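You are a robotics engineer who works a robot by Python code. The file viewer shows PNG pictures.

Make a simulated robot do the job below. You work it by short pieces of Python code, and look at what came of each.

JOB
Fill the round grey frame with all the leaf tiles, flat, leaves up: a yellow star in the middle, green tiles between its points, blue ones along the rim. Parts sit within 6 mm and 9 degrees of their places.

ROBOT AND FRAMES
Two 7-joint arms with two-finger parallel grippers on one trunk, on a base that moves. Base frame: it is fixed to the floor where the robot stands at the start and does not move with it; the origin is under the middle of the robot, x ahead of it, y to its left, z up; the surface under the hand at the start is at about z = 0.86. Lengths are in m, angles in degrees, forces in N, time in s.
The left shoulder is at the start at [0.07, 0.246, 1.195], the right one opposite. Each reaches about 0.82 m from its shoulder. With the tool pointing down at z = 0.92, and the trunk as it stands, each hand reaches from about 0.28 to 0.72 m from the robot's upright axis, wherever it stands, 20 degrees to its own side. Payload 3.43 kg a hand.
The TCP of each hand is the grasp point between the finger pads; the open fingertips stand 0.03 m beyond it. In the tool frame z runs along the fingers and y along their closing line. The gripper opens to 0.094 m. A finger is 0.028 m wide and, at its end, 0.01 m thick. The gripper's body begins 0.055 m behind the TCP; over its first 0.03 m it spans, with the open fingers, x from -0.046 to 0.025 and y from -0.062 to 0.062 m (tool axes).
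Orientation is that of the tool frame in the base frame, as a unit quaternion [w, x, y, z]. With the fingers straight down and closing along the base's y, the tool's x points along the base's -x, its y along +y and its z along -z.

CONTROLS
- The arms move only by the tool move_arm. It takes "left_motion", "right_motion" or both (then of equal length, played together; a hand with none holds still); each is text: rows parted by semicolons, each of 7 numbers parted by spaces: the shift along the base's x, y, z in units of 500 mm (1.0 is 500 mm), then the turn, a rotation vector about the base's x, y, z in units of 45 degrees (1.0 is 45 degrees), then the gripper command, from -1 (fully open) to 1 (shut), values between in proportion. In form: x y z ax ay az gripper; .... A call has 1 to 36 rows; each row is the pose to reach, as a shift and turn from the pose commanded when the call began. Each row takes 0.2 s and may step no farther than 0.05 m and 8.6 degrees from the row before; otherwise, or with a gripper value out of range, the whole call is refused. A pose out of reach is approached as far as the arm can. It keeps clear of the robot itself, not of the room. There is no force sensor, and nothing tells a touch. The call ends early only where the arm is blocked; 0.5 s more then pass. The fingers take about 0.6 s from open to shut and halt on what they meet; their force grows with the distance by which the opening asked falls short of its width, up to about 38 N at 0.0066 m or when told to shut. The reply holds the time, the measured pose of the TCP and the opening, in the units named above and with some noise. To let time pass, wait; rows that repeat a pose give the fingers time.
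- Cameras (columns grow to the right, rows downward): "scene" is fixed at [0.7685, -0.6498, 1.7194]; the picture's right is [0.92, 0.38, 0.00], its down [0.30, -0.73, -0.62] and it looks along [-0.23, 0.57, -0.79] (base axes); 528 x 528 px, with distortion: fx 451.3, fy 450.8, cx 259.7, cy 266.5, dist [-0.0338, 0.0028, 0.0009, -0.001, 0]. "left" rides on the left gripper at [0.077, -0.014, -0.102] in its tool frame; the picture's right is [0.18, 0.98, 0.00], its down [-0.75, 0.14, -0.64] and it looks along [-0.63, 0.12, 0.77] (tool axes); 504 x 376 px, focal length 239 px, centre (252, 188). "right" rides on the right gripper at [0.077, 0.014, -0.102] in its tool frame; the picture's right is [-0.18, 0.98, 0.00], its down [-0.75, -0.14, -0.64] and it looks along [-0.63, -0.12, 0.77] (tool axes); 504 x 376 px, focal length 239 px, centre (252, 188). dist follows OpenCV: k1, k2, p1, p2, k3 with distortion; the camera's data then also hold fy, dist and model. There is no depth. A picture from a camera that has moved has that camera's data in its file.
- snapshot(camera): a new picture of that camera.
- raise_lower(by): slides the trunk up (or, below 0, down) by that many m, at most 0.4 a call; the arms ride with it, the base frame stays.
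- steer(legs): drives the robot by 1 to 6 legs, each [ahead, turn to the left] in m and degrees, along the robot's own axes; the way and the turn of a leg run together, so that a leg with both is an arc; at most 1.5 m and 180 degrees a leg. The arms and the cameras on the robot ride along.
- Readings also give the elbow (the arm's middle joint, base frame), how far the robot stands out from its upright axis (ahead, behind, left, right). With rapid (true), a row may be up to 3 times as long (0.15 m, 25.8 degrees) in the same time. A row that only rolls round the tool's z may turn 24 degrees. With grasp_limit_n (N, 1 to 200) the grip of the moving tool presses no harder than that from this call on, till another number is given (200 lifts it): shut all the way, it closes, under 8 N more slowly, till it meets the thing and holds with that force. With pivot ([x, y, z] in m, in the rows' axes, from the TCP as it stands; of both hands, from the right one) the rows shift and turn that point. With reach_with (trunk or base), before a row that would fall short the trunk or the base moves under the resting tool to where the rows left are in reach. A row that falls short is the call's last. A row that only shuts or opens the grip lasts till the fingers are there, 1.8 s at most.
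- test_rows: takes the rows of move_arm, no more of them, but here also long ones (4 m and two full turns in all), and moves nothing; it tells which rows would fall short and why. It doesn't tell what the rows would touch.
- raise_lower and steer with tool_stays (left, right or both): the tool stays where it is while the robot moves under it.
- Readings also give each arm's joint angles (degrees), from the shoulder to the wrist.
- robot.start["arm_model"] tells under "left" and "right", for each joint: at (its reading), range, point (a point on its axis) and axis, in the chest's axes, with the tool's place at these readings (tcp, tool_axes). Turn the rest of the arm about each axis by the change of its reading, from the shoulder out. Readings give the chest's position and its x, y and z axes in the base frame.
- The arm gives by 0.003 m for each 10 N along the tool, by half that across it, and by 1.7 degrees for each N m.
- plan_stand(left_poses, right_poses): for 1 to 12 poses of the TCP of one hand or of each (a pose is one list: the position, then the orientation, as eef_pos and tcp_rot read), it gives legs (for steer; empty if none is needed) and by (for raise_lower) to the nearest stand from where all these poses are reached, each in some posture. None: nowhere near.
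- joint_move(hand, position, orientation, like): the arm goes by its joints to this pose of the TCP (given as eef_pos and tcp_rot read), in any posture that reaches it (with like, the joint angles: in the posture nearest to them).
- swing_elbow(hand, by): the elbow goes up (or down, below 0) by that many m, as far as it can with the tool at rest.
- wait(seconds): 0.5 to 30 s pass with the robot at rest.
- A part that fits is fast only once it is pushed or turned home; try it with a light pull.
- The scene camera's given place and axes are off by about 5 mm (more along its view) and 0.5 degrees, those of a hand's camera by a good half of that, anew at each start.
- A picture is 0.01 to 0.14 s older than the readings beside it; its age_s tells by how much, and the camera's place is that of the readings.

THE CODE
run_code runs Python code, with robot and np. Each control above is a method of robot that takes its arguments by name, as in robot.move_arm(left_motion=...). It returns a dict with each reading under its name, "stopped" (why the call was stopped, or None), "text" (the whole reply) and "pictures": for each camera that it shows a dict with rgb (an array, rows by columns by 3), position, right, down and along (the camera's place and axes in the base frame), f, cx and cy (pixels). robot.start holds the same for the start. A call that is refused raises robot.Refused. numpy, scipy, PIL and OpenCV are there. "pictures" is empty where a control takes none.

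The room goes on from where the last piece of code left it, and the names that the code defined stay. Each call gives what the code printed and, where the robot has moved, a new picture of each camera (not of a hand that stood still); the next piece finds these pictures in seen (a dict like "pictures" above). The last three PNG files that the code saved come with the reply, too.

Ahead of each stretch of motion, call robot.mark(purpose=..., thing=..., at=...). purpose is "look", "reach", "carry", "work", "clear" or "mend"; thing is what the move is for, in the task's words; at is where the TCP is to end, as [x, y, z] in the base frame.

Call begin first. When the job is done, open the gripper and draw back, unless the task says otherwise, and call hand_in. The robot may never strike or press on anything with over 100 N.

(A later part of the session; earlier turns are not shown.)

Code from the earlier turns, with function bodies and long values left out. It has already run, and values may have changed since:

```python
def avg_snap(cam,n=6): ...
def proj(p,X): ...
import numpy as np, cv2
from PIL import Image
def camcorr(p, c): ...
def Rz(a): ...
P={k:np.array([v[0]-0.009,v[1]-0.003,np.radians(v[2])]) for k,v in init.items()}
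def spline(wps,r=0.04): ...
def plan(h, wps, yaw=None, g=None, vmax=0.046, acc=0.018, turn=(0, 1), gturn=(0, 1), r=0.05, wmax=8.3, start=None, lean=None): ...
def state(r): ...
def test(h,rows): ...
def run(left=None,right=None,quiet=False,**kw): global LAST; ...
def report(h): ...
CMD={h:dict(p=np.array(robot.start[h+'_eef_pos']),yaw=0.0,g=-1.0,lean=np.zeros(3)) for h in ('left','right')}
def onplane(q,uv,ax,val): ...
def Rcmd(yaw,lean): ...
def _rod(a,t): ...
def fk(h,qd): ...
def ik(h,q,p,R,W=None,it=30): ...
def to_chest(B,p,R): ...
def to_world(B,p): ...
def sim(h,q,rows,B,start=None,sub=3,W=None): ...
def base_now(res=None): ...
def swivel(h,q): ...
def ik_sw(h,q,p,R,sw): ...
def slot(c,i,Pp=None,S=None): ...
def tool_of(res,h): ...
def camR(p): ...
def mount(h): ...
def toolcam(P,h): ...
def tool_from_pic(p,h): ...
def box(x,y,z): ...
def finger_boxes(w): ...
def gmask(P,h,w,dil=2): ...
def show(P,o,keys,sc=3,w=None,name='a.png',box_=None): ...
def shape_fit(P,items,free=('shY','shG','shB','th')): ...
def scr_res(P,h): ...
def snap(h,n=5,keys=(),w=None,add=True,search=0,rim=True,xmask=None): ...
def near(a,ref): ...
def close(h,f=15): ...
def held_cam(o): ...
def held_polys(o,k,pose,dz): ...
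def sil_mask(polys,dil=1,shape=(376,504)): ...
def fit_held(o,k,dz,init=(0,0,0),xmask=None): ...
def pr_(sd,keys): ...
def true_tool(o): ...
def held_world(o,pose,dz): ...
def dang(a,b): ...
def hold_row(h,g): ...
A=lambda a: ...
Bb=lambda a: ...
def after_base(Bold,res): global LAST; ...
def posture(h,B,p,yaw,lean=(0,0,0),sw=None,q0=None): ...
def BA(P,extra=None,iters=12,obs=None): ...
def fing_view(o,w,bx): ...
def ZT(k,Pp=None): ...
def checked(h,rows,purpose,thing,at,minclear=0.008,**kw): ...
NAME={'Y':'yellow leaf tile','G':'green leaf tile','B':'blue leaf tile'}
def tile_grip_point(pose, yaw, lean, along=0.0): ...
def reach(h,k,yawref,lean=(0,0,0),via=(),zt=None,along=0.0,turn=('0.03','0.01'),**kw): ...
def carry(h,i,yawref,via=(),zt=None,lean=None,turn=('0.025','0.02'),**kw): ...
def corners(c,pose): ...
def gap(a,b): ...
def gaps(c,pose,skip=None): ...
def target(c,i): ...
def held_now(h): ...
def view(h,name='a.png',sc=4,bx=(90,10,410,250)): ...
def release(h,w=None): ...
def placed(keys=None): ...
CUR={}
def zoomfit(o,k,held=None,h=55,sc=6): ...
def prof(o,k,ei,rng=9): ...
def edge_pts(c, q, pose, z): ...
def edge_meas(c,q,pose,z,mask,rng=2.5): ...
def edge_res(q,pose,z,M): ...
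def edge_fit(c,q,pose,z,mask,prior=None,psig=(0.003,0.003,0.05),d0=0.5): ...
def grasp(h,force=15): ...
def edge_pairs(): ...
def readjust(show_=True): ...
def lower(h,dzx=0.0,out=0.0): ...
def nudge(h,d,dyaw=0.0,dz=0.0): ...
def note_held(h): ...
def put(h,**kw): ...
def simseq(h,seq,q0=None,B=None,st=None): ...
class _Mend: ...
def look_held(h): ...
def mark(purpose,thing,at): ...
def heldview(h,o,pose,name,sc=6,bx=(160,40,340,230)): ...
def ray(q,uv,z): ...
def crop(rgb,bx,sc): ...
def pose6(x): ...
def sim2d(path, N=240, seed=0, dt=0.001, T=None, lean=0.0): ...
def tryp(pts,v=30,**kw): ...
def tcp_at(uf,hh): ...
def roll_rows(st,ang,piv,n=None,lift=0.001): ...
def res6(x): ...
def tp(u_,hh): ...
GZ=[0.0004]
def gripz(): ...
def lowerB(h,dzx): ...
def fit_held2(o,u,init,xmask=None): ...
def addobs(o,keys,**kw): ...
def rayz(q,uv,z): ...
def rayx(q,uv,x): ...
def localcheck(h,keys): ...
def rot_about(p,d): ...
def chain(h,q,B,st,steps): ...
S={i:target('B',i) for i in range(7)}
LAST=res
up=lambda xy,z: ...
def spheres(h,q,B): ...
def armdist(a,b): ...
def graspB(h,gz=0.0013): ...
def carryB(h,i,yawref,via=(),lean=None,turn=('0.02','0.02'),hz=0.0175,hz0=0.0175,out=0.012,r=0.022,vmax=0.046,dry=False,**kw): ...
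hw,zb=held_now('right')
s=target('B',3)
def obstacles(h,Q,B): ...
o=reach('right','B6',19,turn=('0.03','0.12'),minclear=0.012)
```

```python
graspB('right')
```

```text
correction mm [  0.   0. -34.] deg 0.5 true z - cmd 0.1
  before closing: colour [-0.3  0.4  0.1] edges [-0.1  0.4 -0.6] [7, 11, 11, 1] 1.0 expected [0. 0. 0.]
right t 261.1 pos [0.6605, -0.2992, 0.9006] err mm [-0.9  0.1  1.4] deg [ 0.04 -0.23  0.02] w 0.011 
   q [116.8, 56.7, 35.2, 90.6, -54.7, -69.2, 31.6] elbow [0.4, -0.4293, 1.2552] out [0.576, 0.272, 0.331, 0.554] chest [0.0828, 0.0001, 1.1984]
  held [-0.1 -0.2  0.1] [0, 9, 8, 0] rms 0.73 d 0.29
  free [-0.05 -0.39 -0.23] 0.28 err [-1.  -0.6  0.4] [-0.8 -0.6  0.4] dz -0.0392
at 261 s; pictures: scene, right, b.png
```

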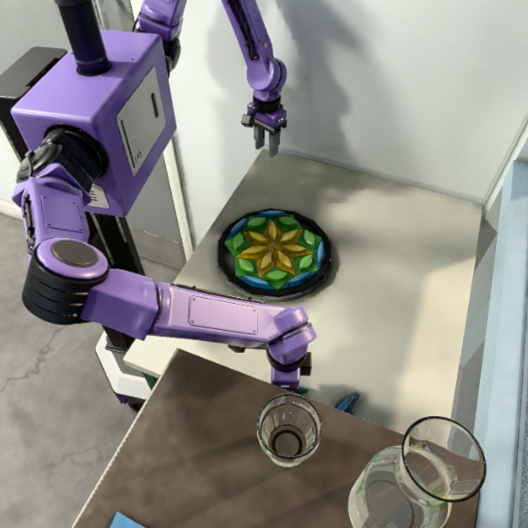

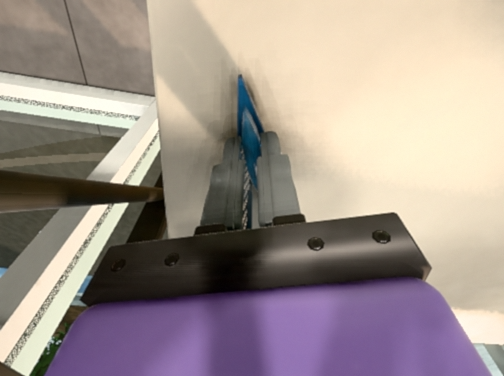

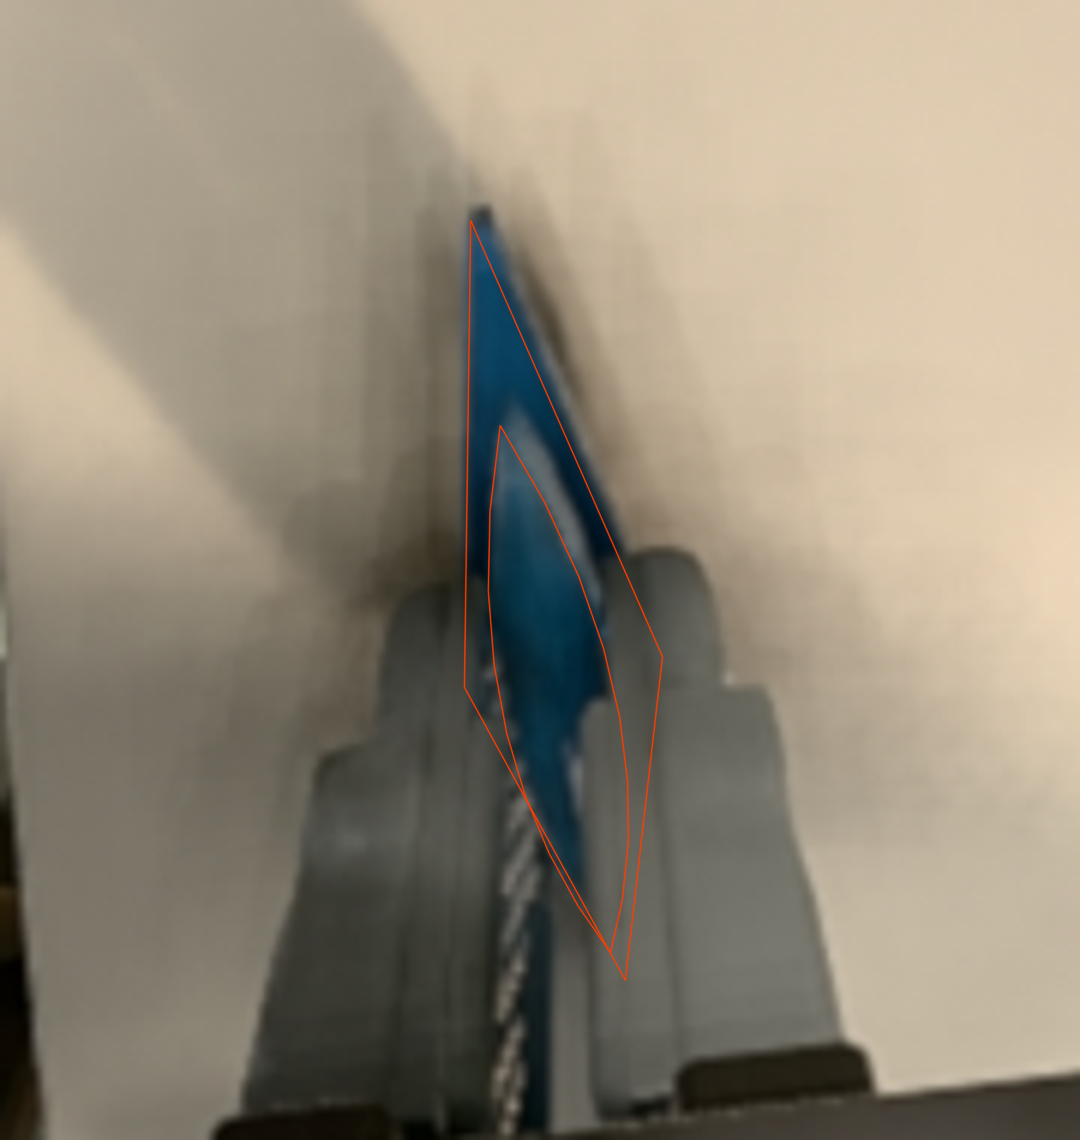

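```python
readjust()
o=carryB('right',1,-26,via=[(0.628,-0.15)],hz=0.036,hz0=0.0175,out=0.003,r=0.02,turn=('0.07','0.03'),minclear=0.012)
```

```text
smallest gap to come 2.0 mm; largest shift 0.5 mm
  tile to leaves on the way: 8.7 mm
carry 13 rows; sim end [115.  -5.  45.  81. -32. -63. 114.] clear wall,counter,glass [0.215, 0.015, 0.065] 
right t 264.3 pos [0.5639, 0.1215, 0.9285] err mm [0.7 1.3 0.5] deg [-0.22  0.05  0.09] w 0.011 
   q [115.8, -5.7, 44.2, 80.6, -31.2, -62.7, 113.7] elbow [0.4485, -0.136, 1.2992] out [0.549, 0.272, 0.331, 0.309] chest [0.0846, -0.0004, 1.1986]
  held [-0.2  0.  -0.2] [0, 9, 8, 0] rms 0.36 d 1.15 seen ['Y6p', 'Y5p', 'G4p'] rim 3 n [-0.1 -0.8 -0.7  0.6 -0.1 -0.1] res 0.47
  off target mm,deg [-0.5  1.5 -0. ] height 13.9 gaps now {'Y5p': 4.9, 'G4p': 3.0, 'G7p': 3.9, 'rim': 1.1} at target {'Y5p': 3.6, 'G4p': 2.2, 'G7p': 2.6, 'rim': 2.2}
at 264 s; pictures: scene, right, a.png
```

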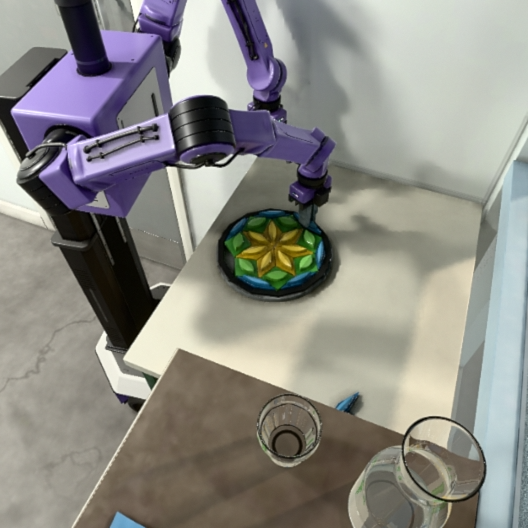

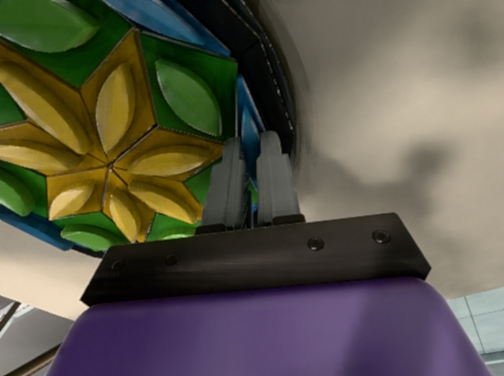

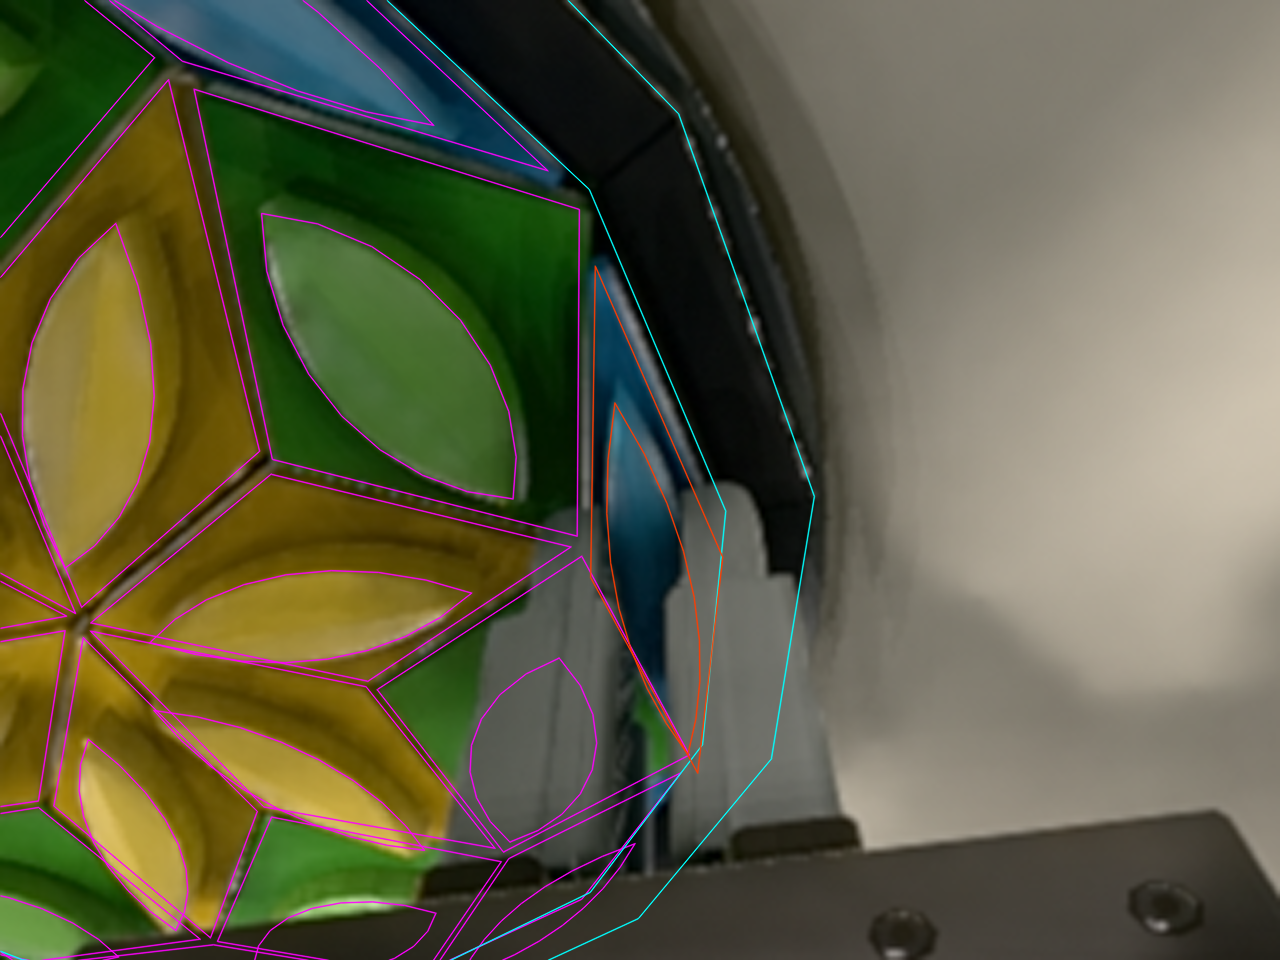

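```python
u=CUR['right']; u['held']=[np.array([-0.0002,-0.0003,-0.002])]*2
if lowerB('right',-0.0006): release('right',0.020)
```

```text
smallest gap to come 2.0 mm; largest shift 0.6 mm
right t 265.5 pos [0.5643, 0.1192, 0.9155] err mm [0.4 0.3 0.6] deg [-0.14 -0.09  0.3 ] w 0.011 
   q [113.7, -5.6, 43.9, 80.1, -33.5, -61.7, 114.0] elbow [0.4539, -0.1354, 1.2949] out [0.549, 0.272, 0.331, 0.309] chest [0.0835, 0.001, 1.1988]
  held [-0.2 -0.  -0.2] [0, 9, 8, 0] rms 0.4 d 1.2 seen ['Y6p', 'Y5p', 'G4p'] rim 3 n [ 0.2  0.1 -0.4  0.1  0.1 -0.1] res 0.78
  off target mm,deg [ 0.1 -0.4  0.2] height -0.2 gaps now {'Y5p': 3.2, 'G4p': 1.9, 'G7p': 2.3, 'rim': 2.4} at target {'Y5p': 3.6, 'G4p': 2.2, 'G7p': 2.6, 'rim': 2.2}
seated True
   B6p slot 1 off [ 0.7 -0.8 -0.3] {'Y5p': 3.2, 'G4p': 1.9, 'G7p': 2.3, 'rim': 2.4}
at 266 s; pictures: scene, right, a.png
```

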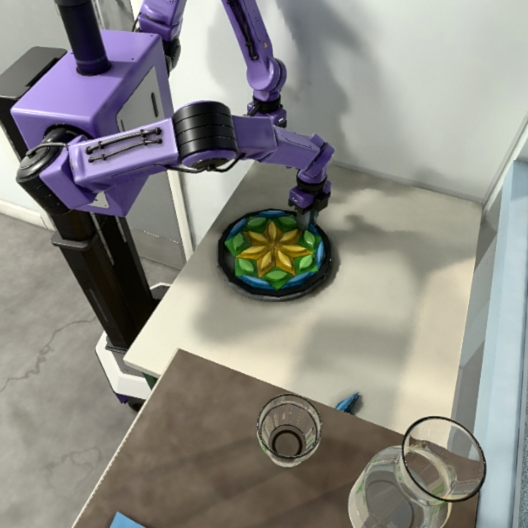

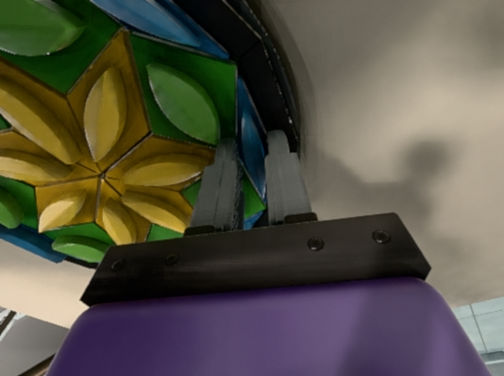

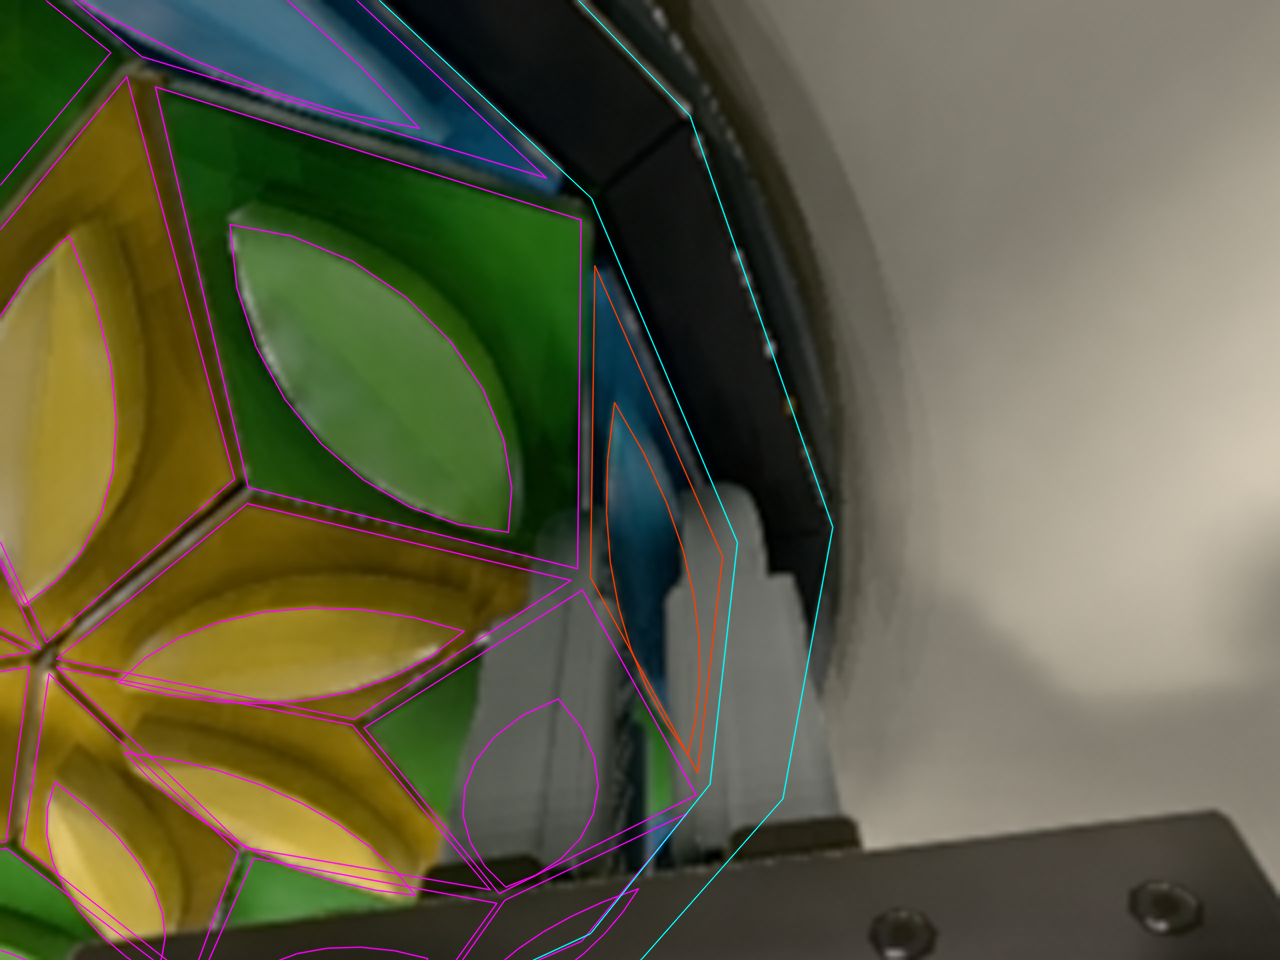

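```python
ps=avg_snap('scene',8); qs=camcorr(ps,P['c_scene']); ims=[]
for h,bs in (('right',(280,130,360,240)),('left',(230,50,310,160))):
    sc=8; im=crop(ps['rgb'],bs,sc); im=np.clip(255*(im/255.)**0.7,0,255).astype(np.uint8); R=Rcmd(CMD[h]['yaw'],CMD[h]['lean']); p=CMD[h]['p']
    def wire(x,y,z,col):
        Bx=box(x,y,z); uv=(proj(qs,Bx@R.T+p)-bs[:2]+.5)*sc-.5
        for i in range(8):
            for b in (1,2,4):
                if i^b>i: cv2.line(im,tuple(int(v) for v in uv[i]*16),tuple(int(v) for v in uv[i^b]*16),col,1,cv2.LINE_AA,4)
    wire((-0.023,0.023),(-0.048,0.048),(-0.055,-0.10),(255,255,0)); wire((-0.06,-0.02),(-0.02,0.02),(-0.055,-0.13),(0,255,255))
    ims.append(im)
Image.fromarray(np.hstack(ims)).save('a.png')
Image.fromarray(np.hstack([np.clip(255*(crop(ps['rgb'],bs,8)/255.)**0.7,0,255).astype(np.uint8) for bs in ((280,130,360,240),(230,50,310,160))])).save('b.png')
```

```text
at 266 s; pictures: a.png, b.png
```

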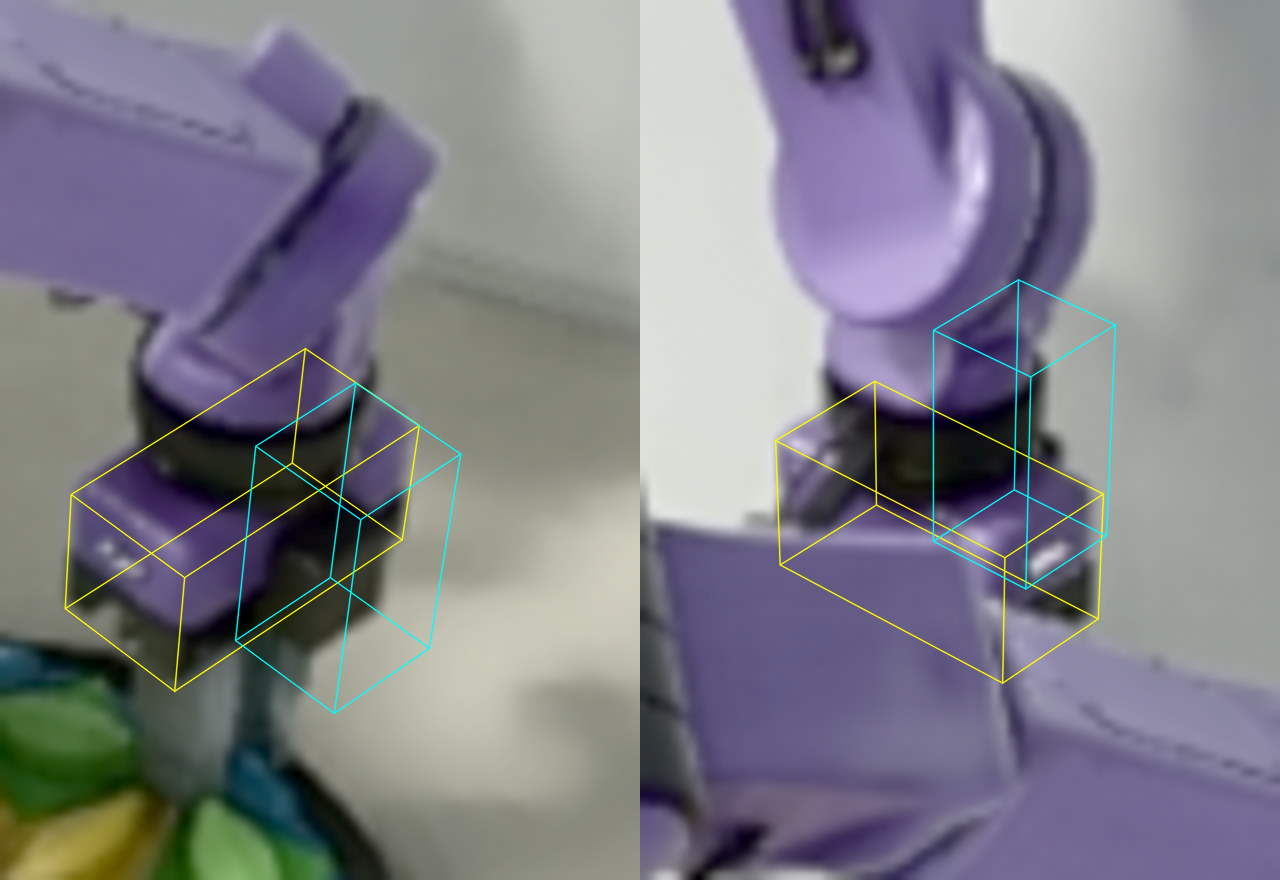

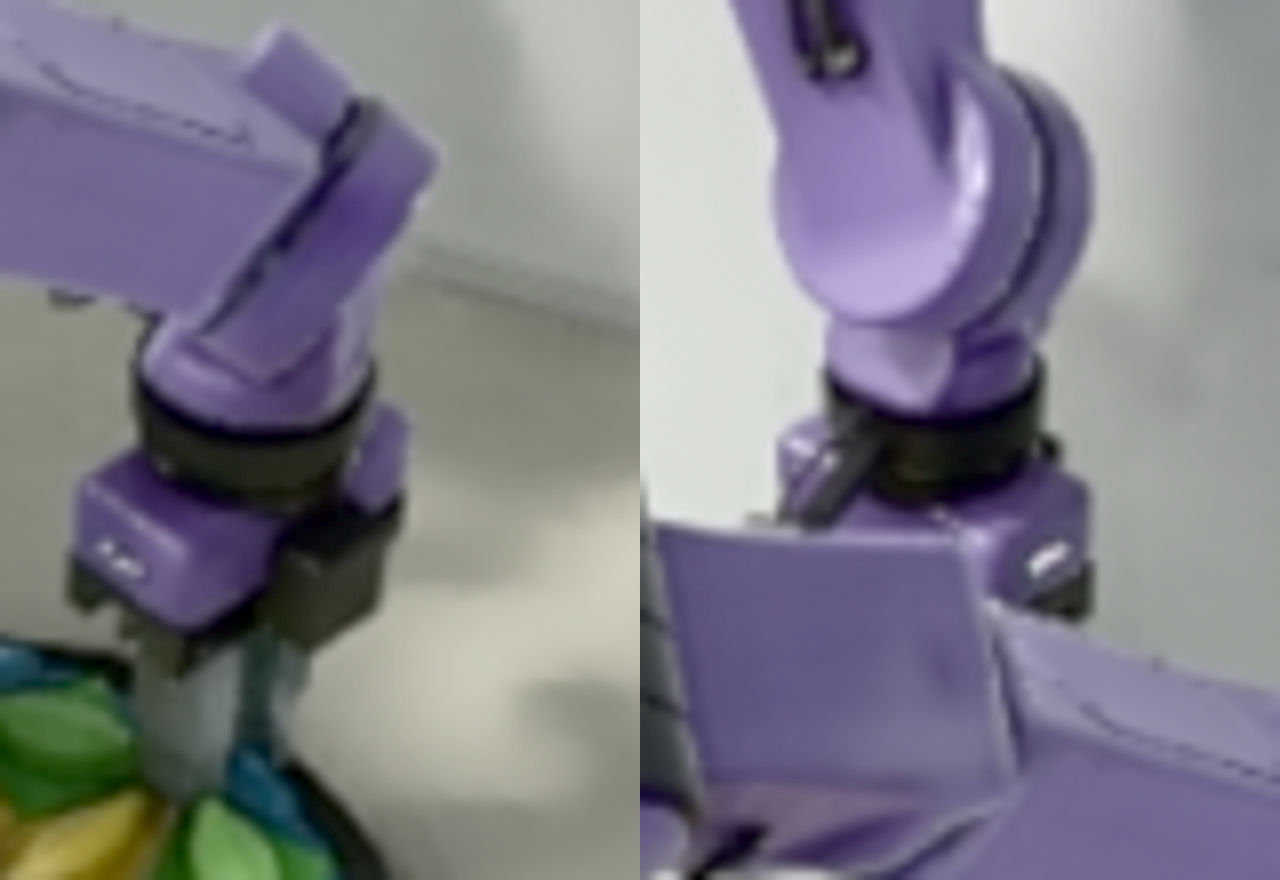

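```python
B=base_now(); chain('right',LAST['right_joint angles'],B,CMD['right'],[
     ('B7',[up(CMD['right']['p'],0.958),up(P['B7'],0.955),up(P['B7'],0.9)],-116,(0,0,0)),
     ('s4',[up(P['B7'],0.933),[0.44,-0.13,0.933],up(S[4],0.93),up(S[4],0.915)],-52,(0,0,0))]);
GZ[0]=0.0013
o=reach('right','B7',-116,turn=('0.03','0.07'))
im=show(P,o,['B7'],sc=4,name='a.png',box_=(90,10,410,250))
```

```text
B7    [103.  27.  21.  45. -10. -72. 140.] err 0.0 clear [0.218, 0.011, 0.067] elbow [ 0.475 -0.302  1.23 ] q4max 88 q7 114 141
  s4    [140.   4.  29. 133. -53. -28. 148.] err 0.0 clear [0.361, 0.011, 0.067] elbow [ 0.399 -0.199  1.404] q4max 138 q7 138 148
reach 16 rows; sim end [108.  27.  19.  48.  -9. -74. 142.] clear wall,counter,glass [0.218, 0.011, 0.067] 
right t 269.9 pos [0.7794, -0.2951, 0.9331] err mm [-1.  -0.2 -0.2] deg [-0.47  0.11 -0.09] w 0.0271 
   q [108.6, 26.0, 17.2, 48.9, -7.6, -73.8, 141.4] elbow [0.4725, -0.3021, 1.2552] out [0.718, 0.272, 0.331, 0.464] chest [0.0841, 0.0, 1.196]
  seen ['B7'] moved mm [-0.3  0.6  0.7] n [ 0.4  0.3  0.1 -0.2  0.2  0.2]
at 270 s; pictures: scene, right, a.png
```

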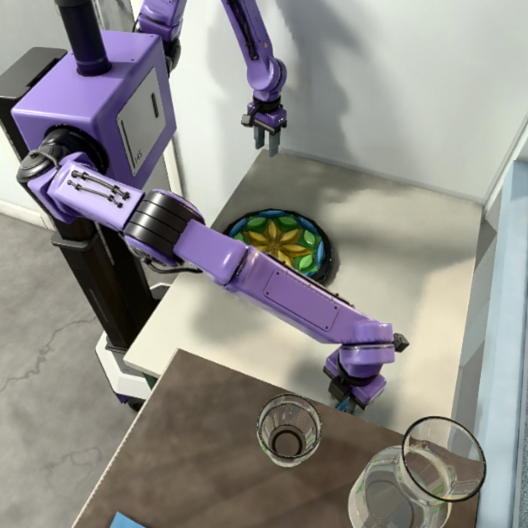

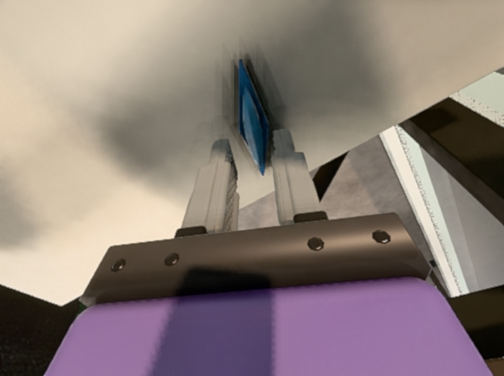

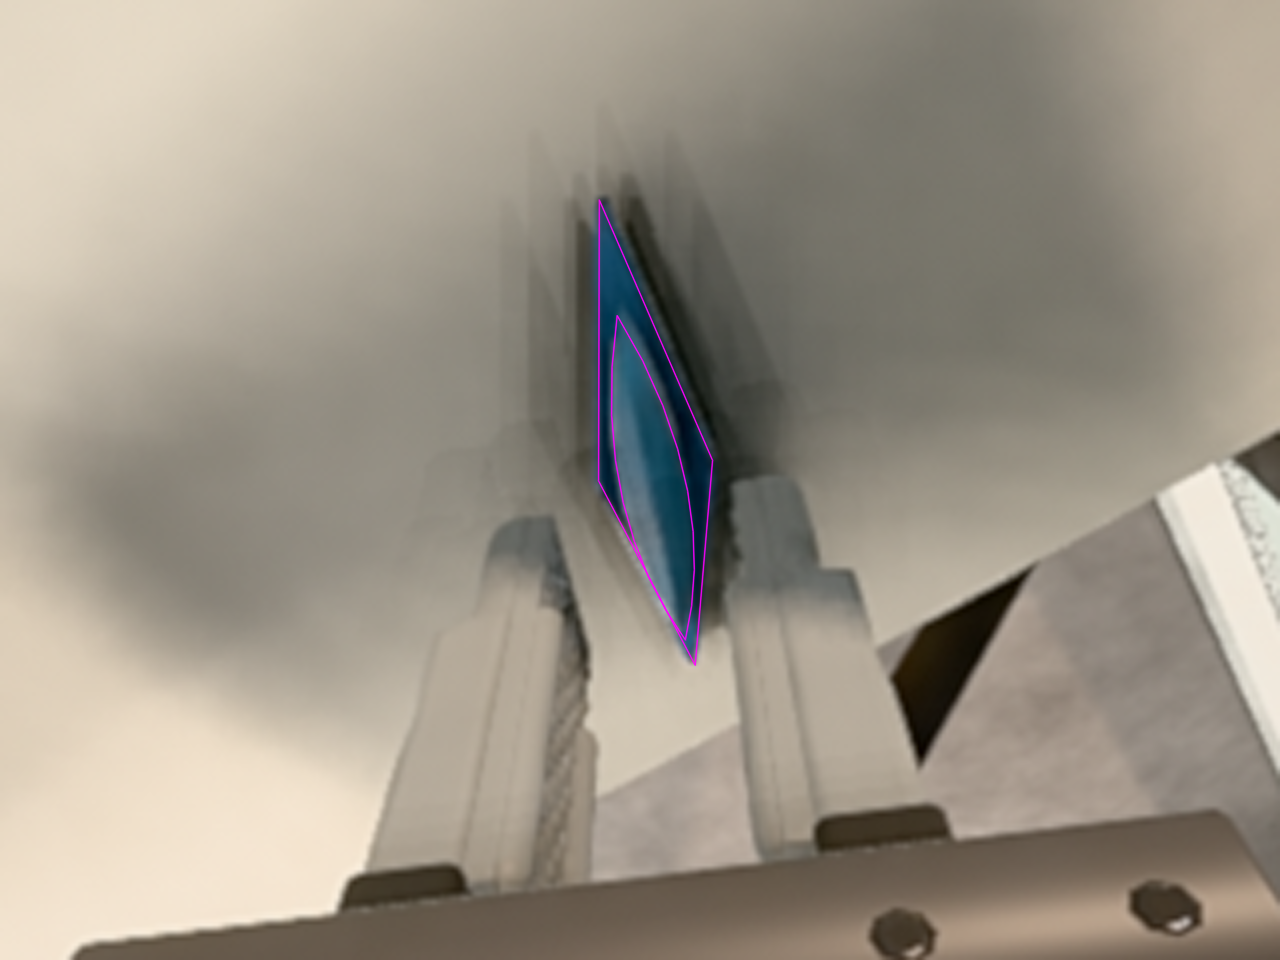

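```python
graspB('right')
```

```text
correction mm [  0.2   0.9 -33.5] deg 1.0 true z - cmd -0.8
  before closing: colour [-1.6  0.4  0.1] edges [-1.9  0.1 -0.5] [8, 11, 11, 1] 0.77 expected [0. 0. 0.]
right t 272.1 pos [0.7801, -0.2935, 0.9003] err mm [-0.6  0.5  0.4] deg [-0.38  0.17 -0.09] w 0.011 
   q [103.5, 25.1, 17.7, 45.6, -7.3, -71.3, 138.7] elbow [0.4746, -0.2979, 1.2319] out [0.718, 0.272, 0.331, 0.463] chest [0.0841, 0.0001, 1.196]
  held [-1.6  0.4 -0. ] [0, 9, 8, 0] rms 0.8 d 0.71
  free [-1.67  0.43 -0.73] 0.65 err [-0.3 -0.1 -0.5] [-0.2  0.1 -0.2] dz -0.0391
at 272 s; pictures: scene, right, b.png
```

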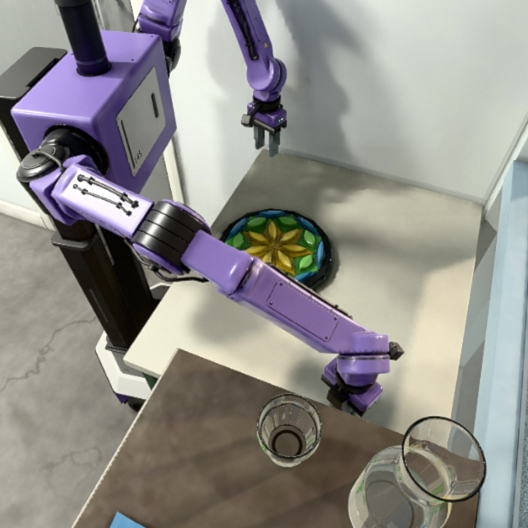

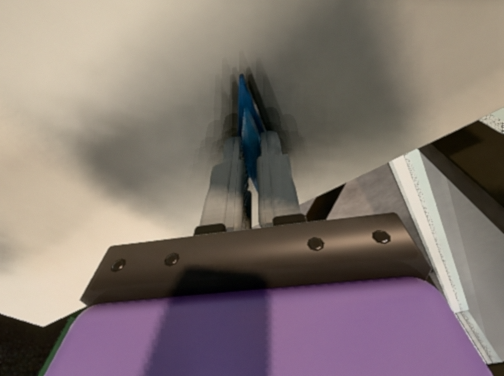

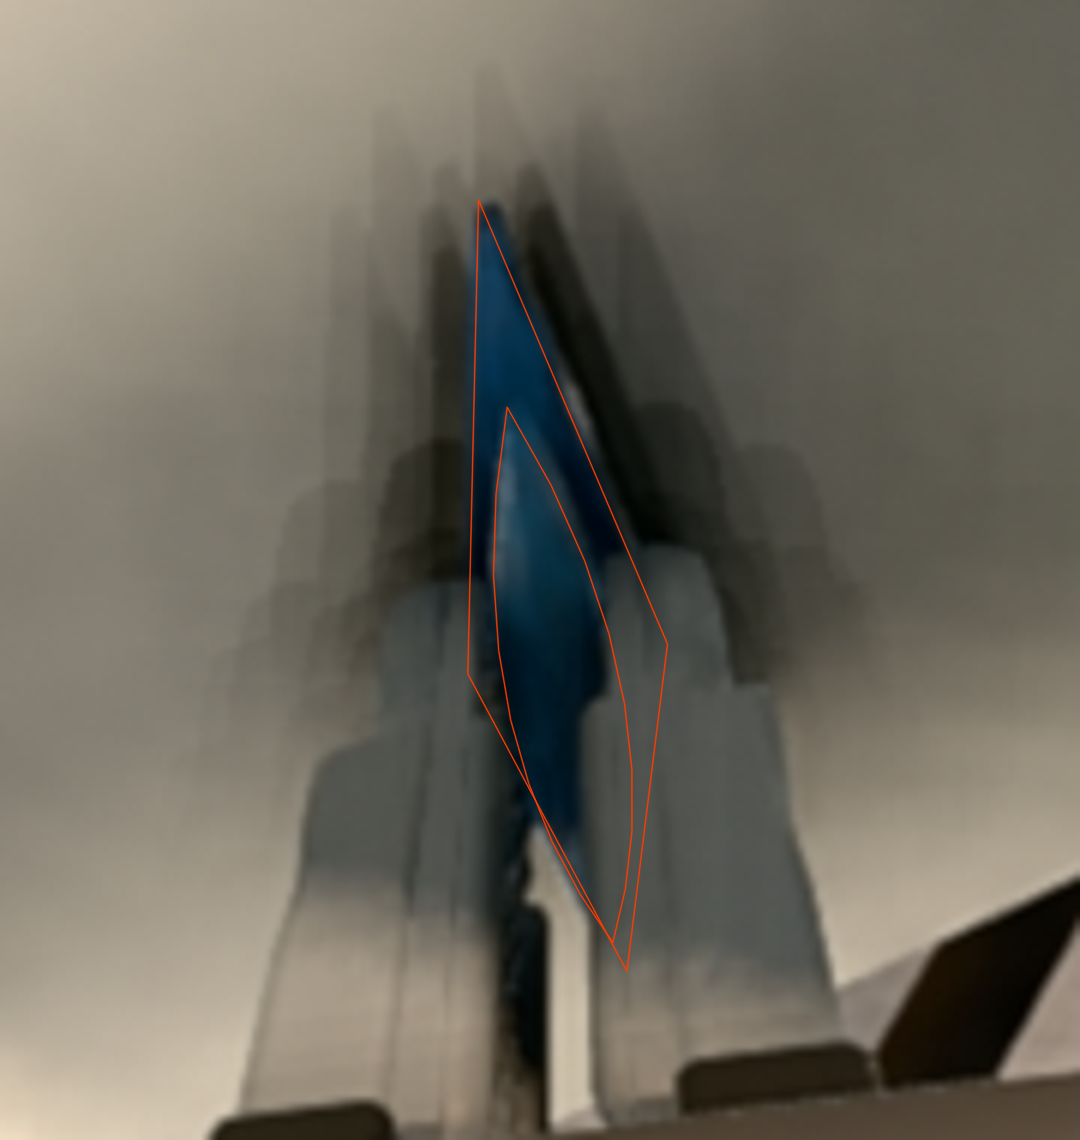

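```python
u=CUR['right']; u['pre']=np.array([-0.0008,0,0]); u['y0']=0.0001; u['a0']=np.radians(-0.6); u['held']=[np.array([-0.0008,0.0001,u['a0']])]
readjust()
o=carryB('right',4,-52,via=[(0.462,-0.128)],r=0.05,turn=('0.08','0.05'))
```

```text
smallest gap to come 2.0 mm; largest shift 0.0 mm
  tile to leaves on the way: 10.3 mm
carry 13 rows; sim end [144.   4.  29. 133. -46. -29. 141.] clear wall,counter,glass [0.363, 0.012, 0.068] 
right t 275.4 pos [0.4276, -0.0489, 0.9285] err mm [-0.1  1.3 -0.1] deg [ 0.11 -0.31 -0.34] w 0.011 
   q [142.3, 5.7, 30.2, 133.7, -51.4, -30.3, 146.6] elbow [0.3922, -0.2101, 1.4131] out [0.406, 0.272, 0.331, 0.332] chest [0.0833, 0.0012, 1.1983]
  held [-0.9  0.2 -0.7] [0, 9, 8, 0] rms 0.19 d 1.34 seen ['Y1p', 'G1p'] rim 9 n [-0.8  0.8 -0.2 -0.2 -0.5 -0.1] res 0.76
  off target mm,deg [-1.4  0.7 -0.3] height 12.5 gaps now {'Y3p': 5.0, 'G1p': 2.3, 'G3p': 3.0, 'rim': 1.2} at target {'Y3p': 4.0, 'G1p': 2.3, 'G3p': 2.0, 'rim': 2.2}
at 275 s; pictures: scene, right, a.png
```

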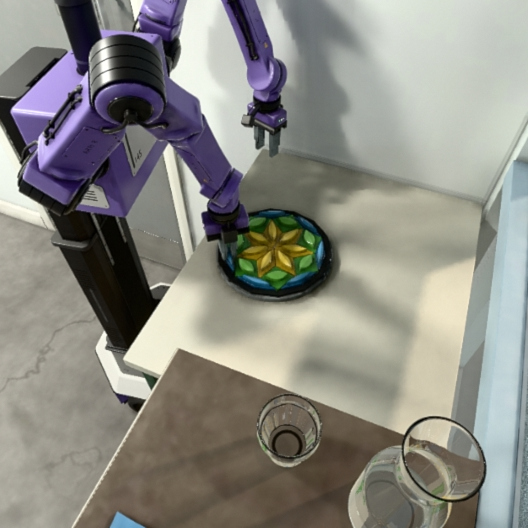

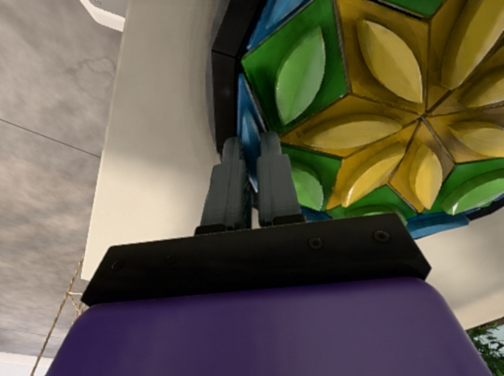

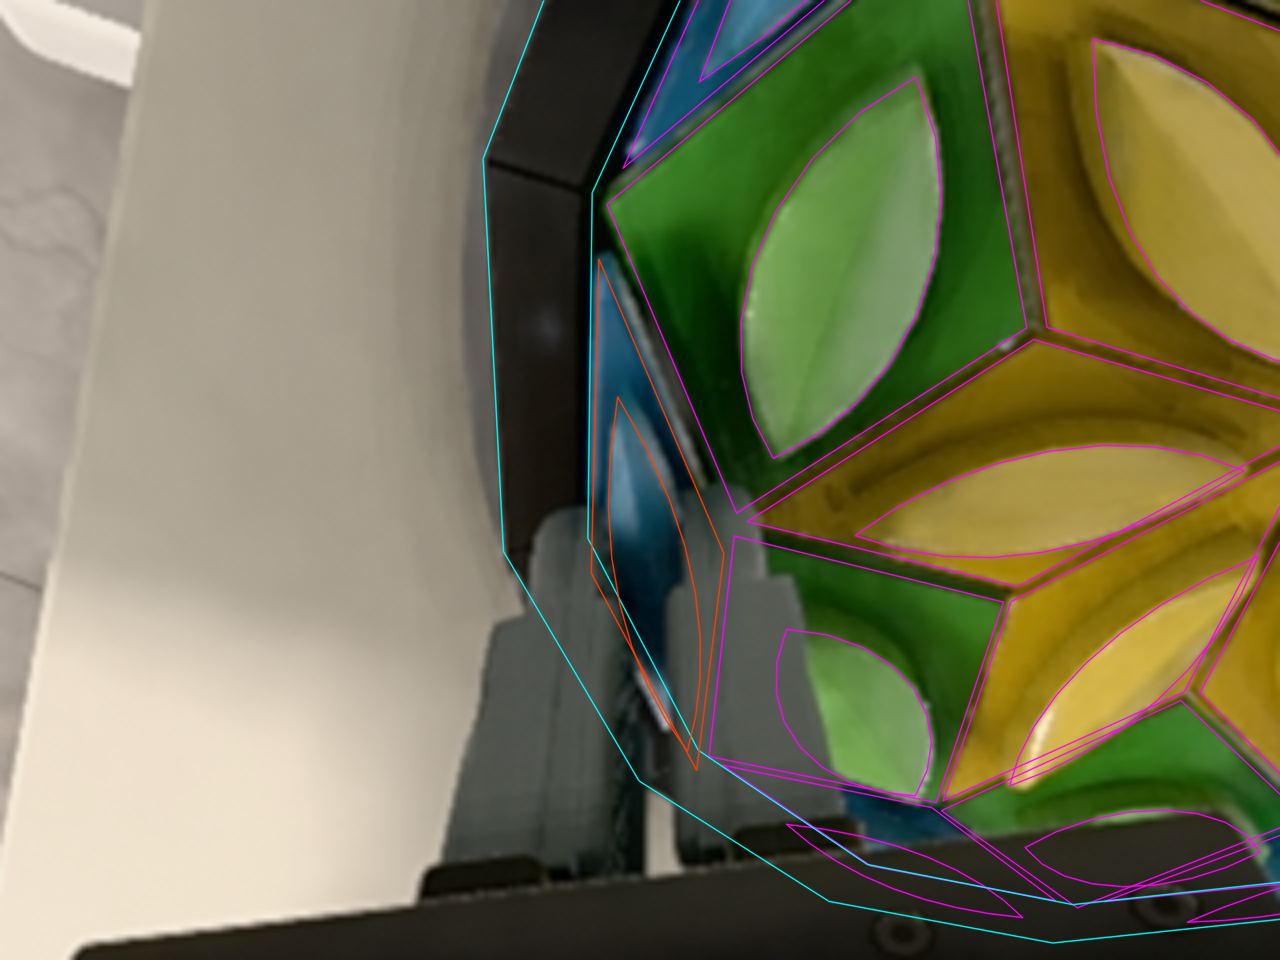

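```python
if lowerB('right',-0.0005): release('right',0.020)
```

```text
smallest gap to come 2.0 mm; largest shift 0.0 mm
right t 276.5 pos [0.4283, -0.051, 0.916] err mm [-0.8 -0.1  0.4] deg [-0.04 -0.36 -0.16] w 0.011 
   q [140.6, 3.7, 28.9, 132.7, -53.4, -27.7, 146.5] elbow [0.3978, -0.1966, 1.4094] out [0.406, 0.272, 0.331, 0.322] chest [0.0834, 0.0013, 1.1984]
  held [-0.9  0.2 -0.6] [0, 9, 8, 0] rms 0.4 d 1.11 seen ['Y1p', 'G1p'] rim 8 n [-0.7  0.7  0.  -0.2 -0.4 -0.1] res 0.65
  off target mm,deg [0.4 0.3 0.1] height 0.7 gaps now {'Y3p': 3.5, 'G1p': 2.0, 'G3p': 1.6, 'rim': 2.6} at target {'Y3p': 4.0, 'G1p': 2.3, 'G3p': 2.0, 'rim': 2.2}
seated True
   B7p slot 4 off [0.4 0.3 0.3] {'Y3p': 3.5, 'G1p': 2.0, 'G3p': 1.6, 'rim': 2.7}
at 277 s; pictures: scene, right, a.png
```

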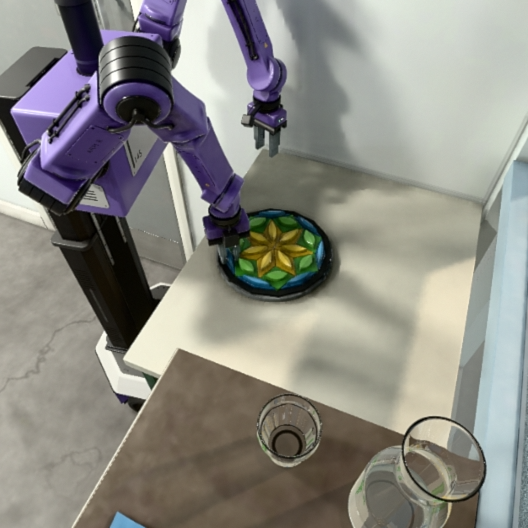

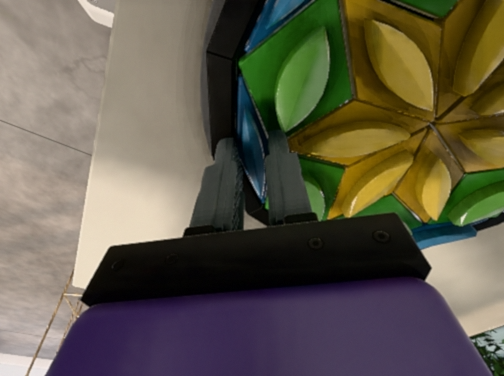

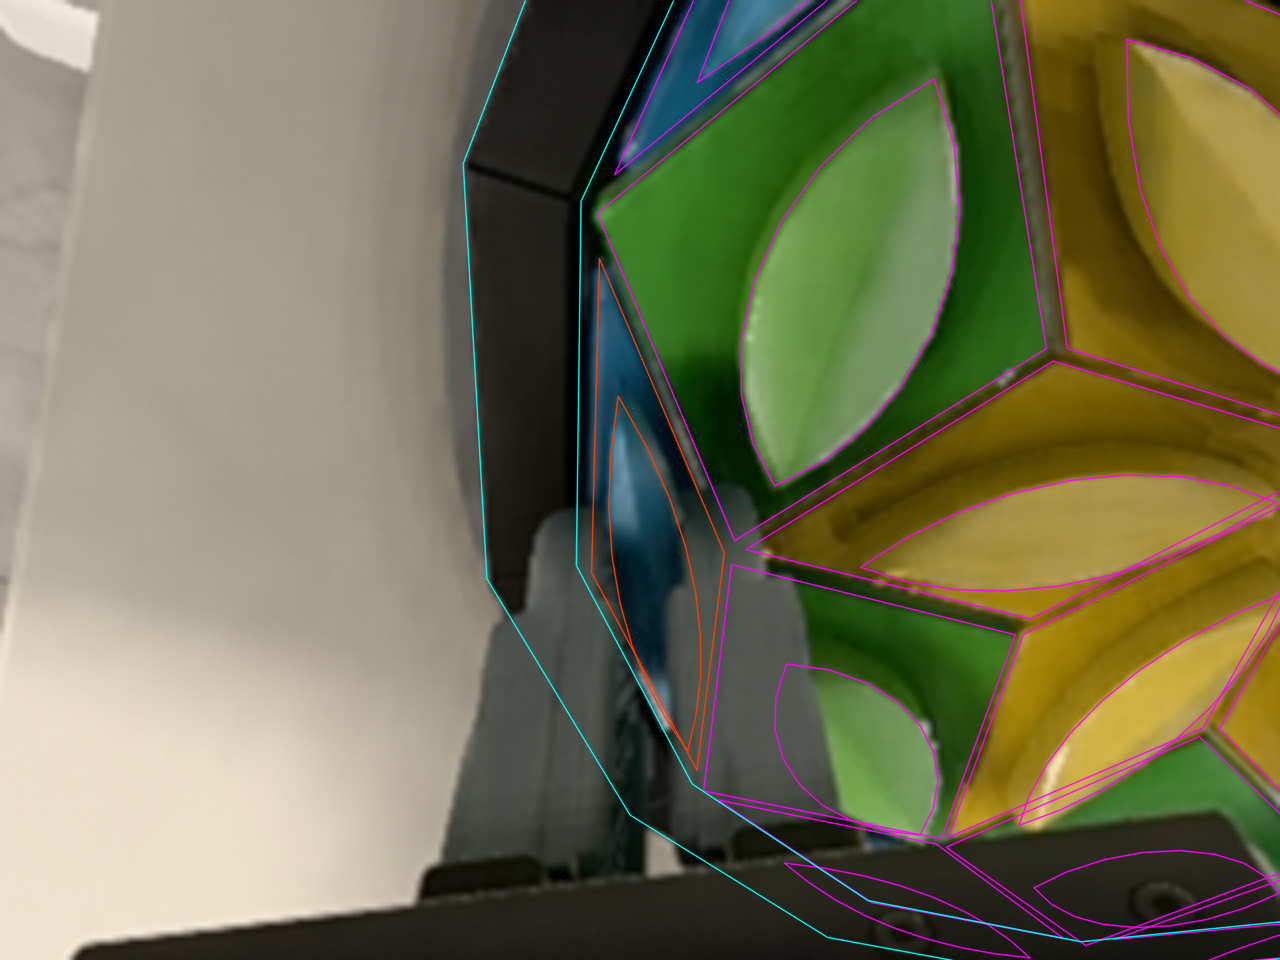

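```python
h='right'; c=CMD[h]; B=base_now()
for tg in ([0.41,-0.085,1.04],[0.42,-0.10,1.04],[0.42,-0.10,1.06]):
    rows=plan(h,[np.r_[c['p'][:2],0.985],tg],g=-1.0,gturn=('0.03',1.0),r=0.04); Q,E,er=sim(h,LAST[h+'_joint angles'],rows,B,sub=2); print(tg,np.round(Q[-1]),round(er.max()*1e3,1),test(h,rows)[:50])
tg=[0.42,-0.10,1.05]
rows=plan(h,[np.r_[c['p'][:2],0.985],tg],g=-1.0,gturn=('0.03',1.0),r=0.04)
checked(h,rows,'clear',NAME['B'],tg)
ps=avg_snap('scene',10); bs=(205,195,345,310); Image.fromarray(crop(ps['rgb'],bs,9)).save('a.png')
oF=snap(h,8); Image.fromarray(np.clip(255*(crop(oF['pic']['rgb'],(200,0,504,240),4)/255.)**0.75,0,255).astype(np.uint8)).save('b.png')
```

```text
[0.41, -0.085, 1.04] [162.  27.  33. 142. -32. -55. 139.] 0.0 every row is in reach
[0.42, -0.1, 1.04] [163.  30.  29. 142. -33. -56. 136.] 0.0 every row is in reach
[0.42, -0.1, 1.06] [166.  32.  30. 142. -29. -61. 136.] 0.0 every row is in reach
clear 6 rows; sim end [165.  31.  30. 142. -31. -58. 136.] clear wall,counter,glass [0.364, 0.228, 0.362] 
right t 278.8 pos [0.4199, -0.0983, 1.0504] err mm [-0.1  1.7  0.4] deg [ 0.11 -0.3  -0.16] w 0.0938 
   q [165.3, 29.8, 30.0, 142.1, -30.6, -57.4, 136.0] elbow [0.307, -0.3436, 1.4447] out [0.406, 0.272, 0.331, 0.452] chest [0.0825, 0.0004, 1.1973]
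at 279 s; pictures: scene, right, a.png, b.png
```

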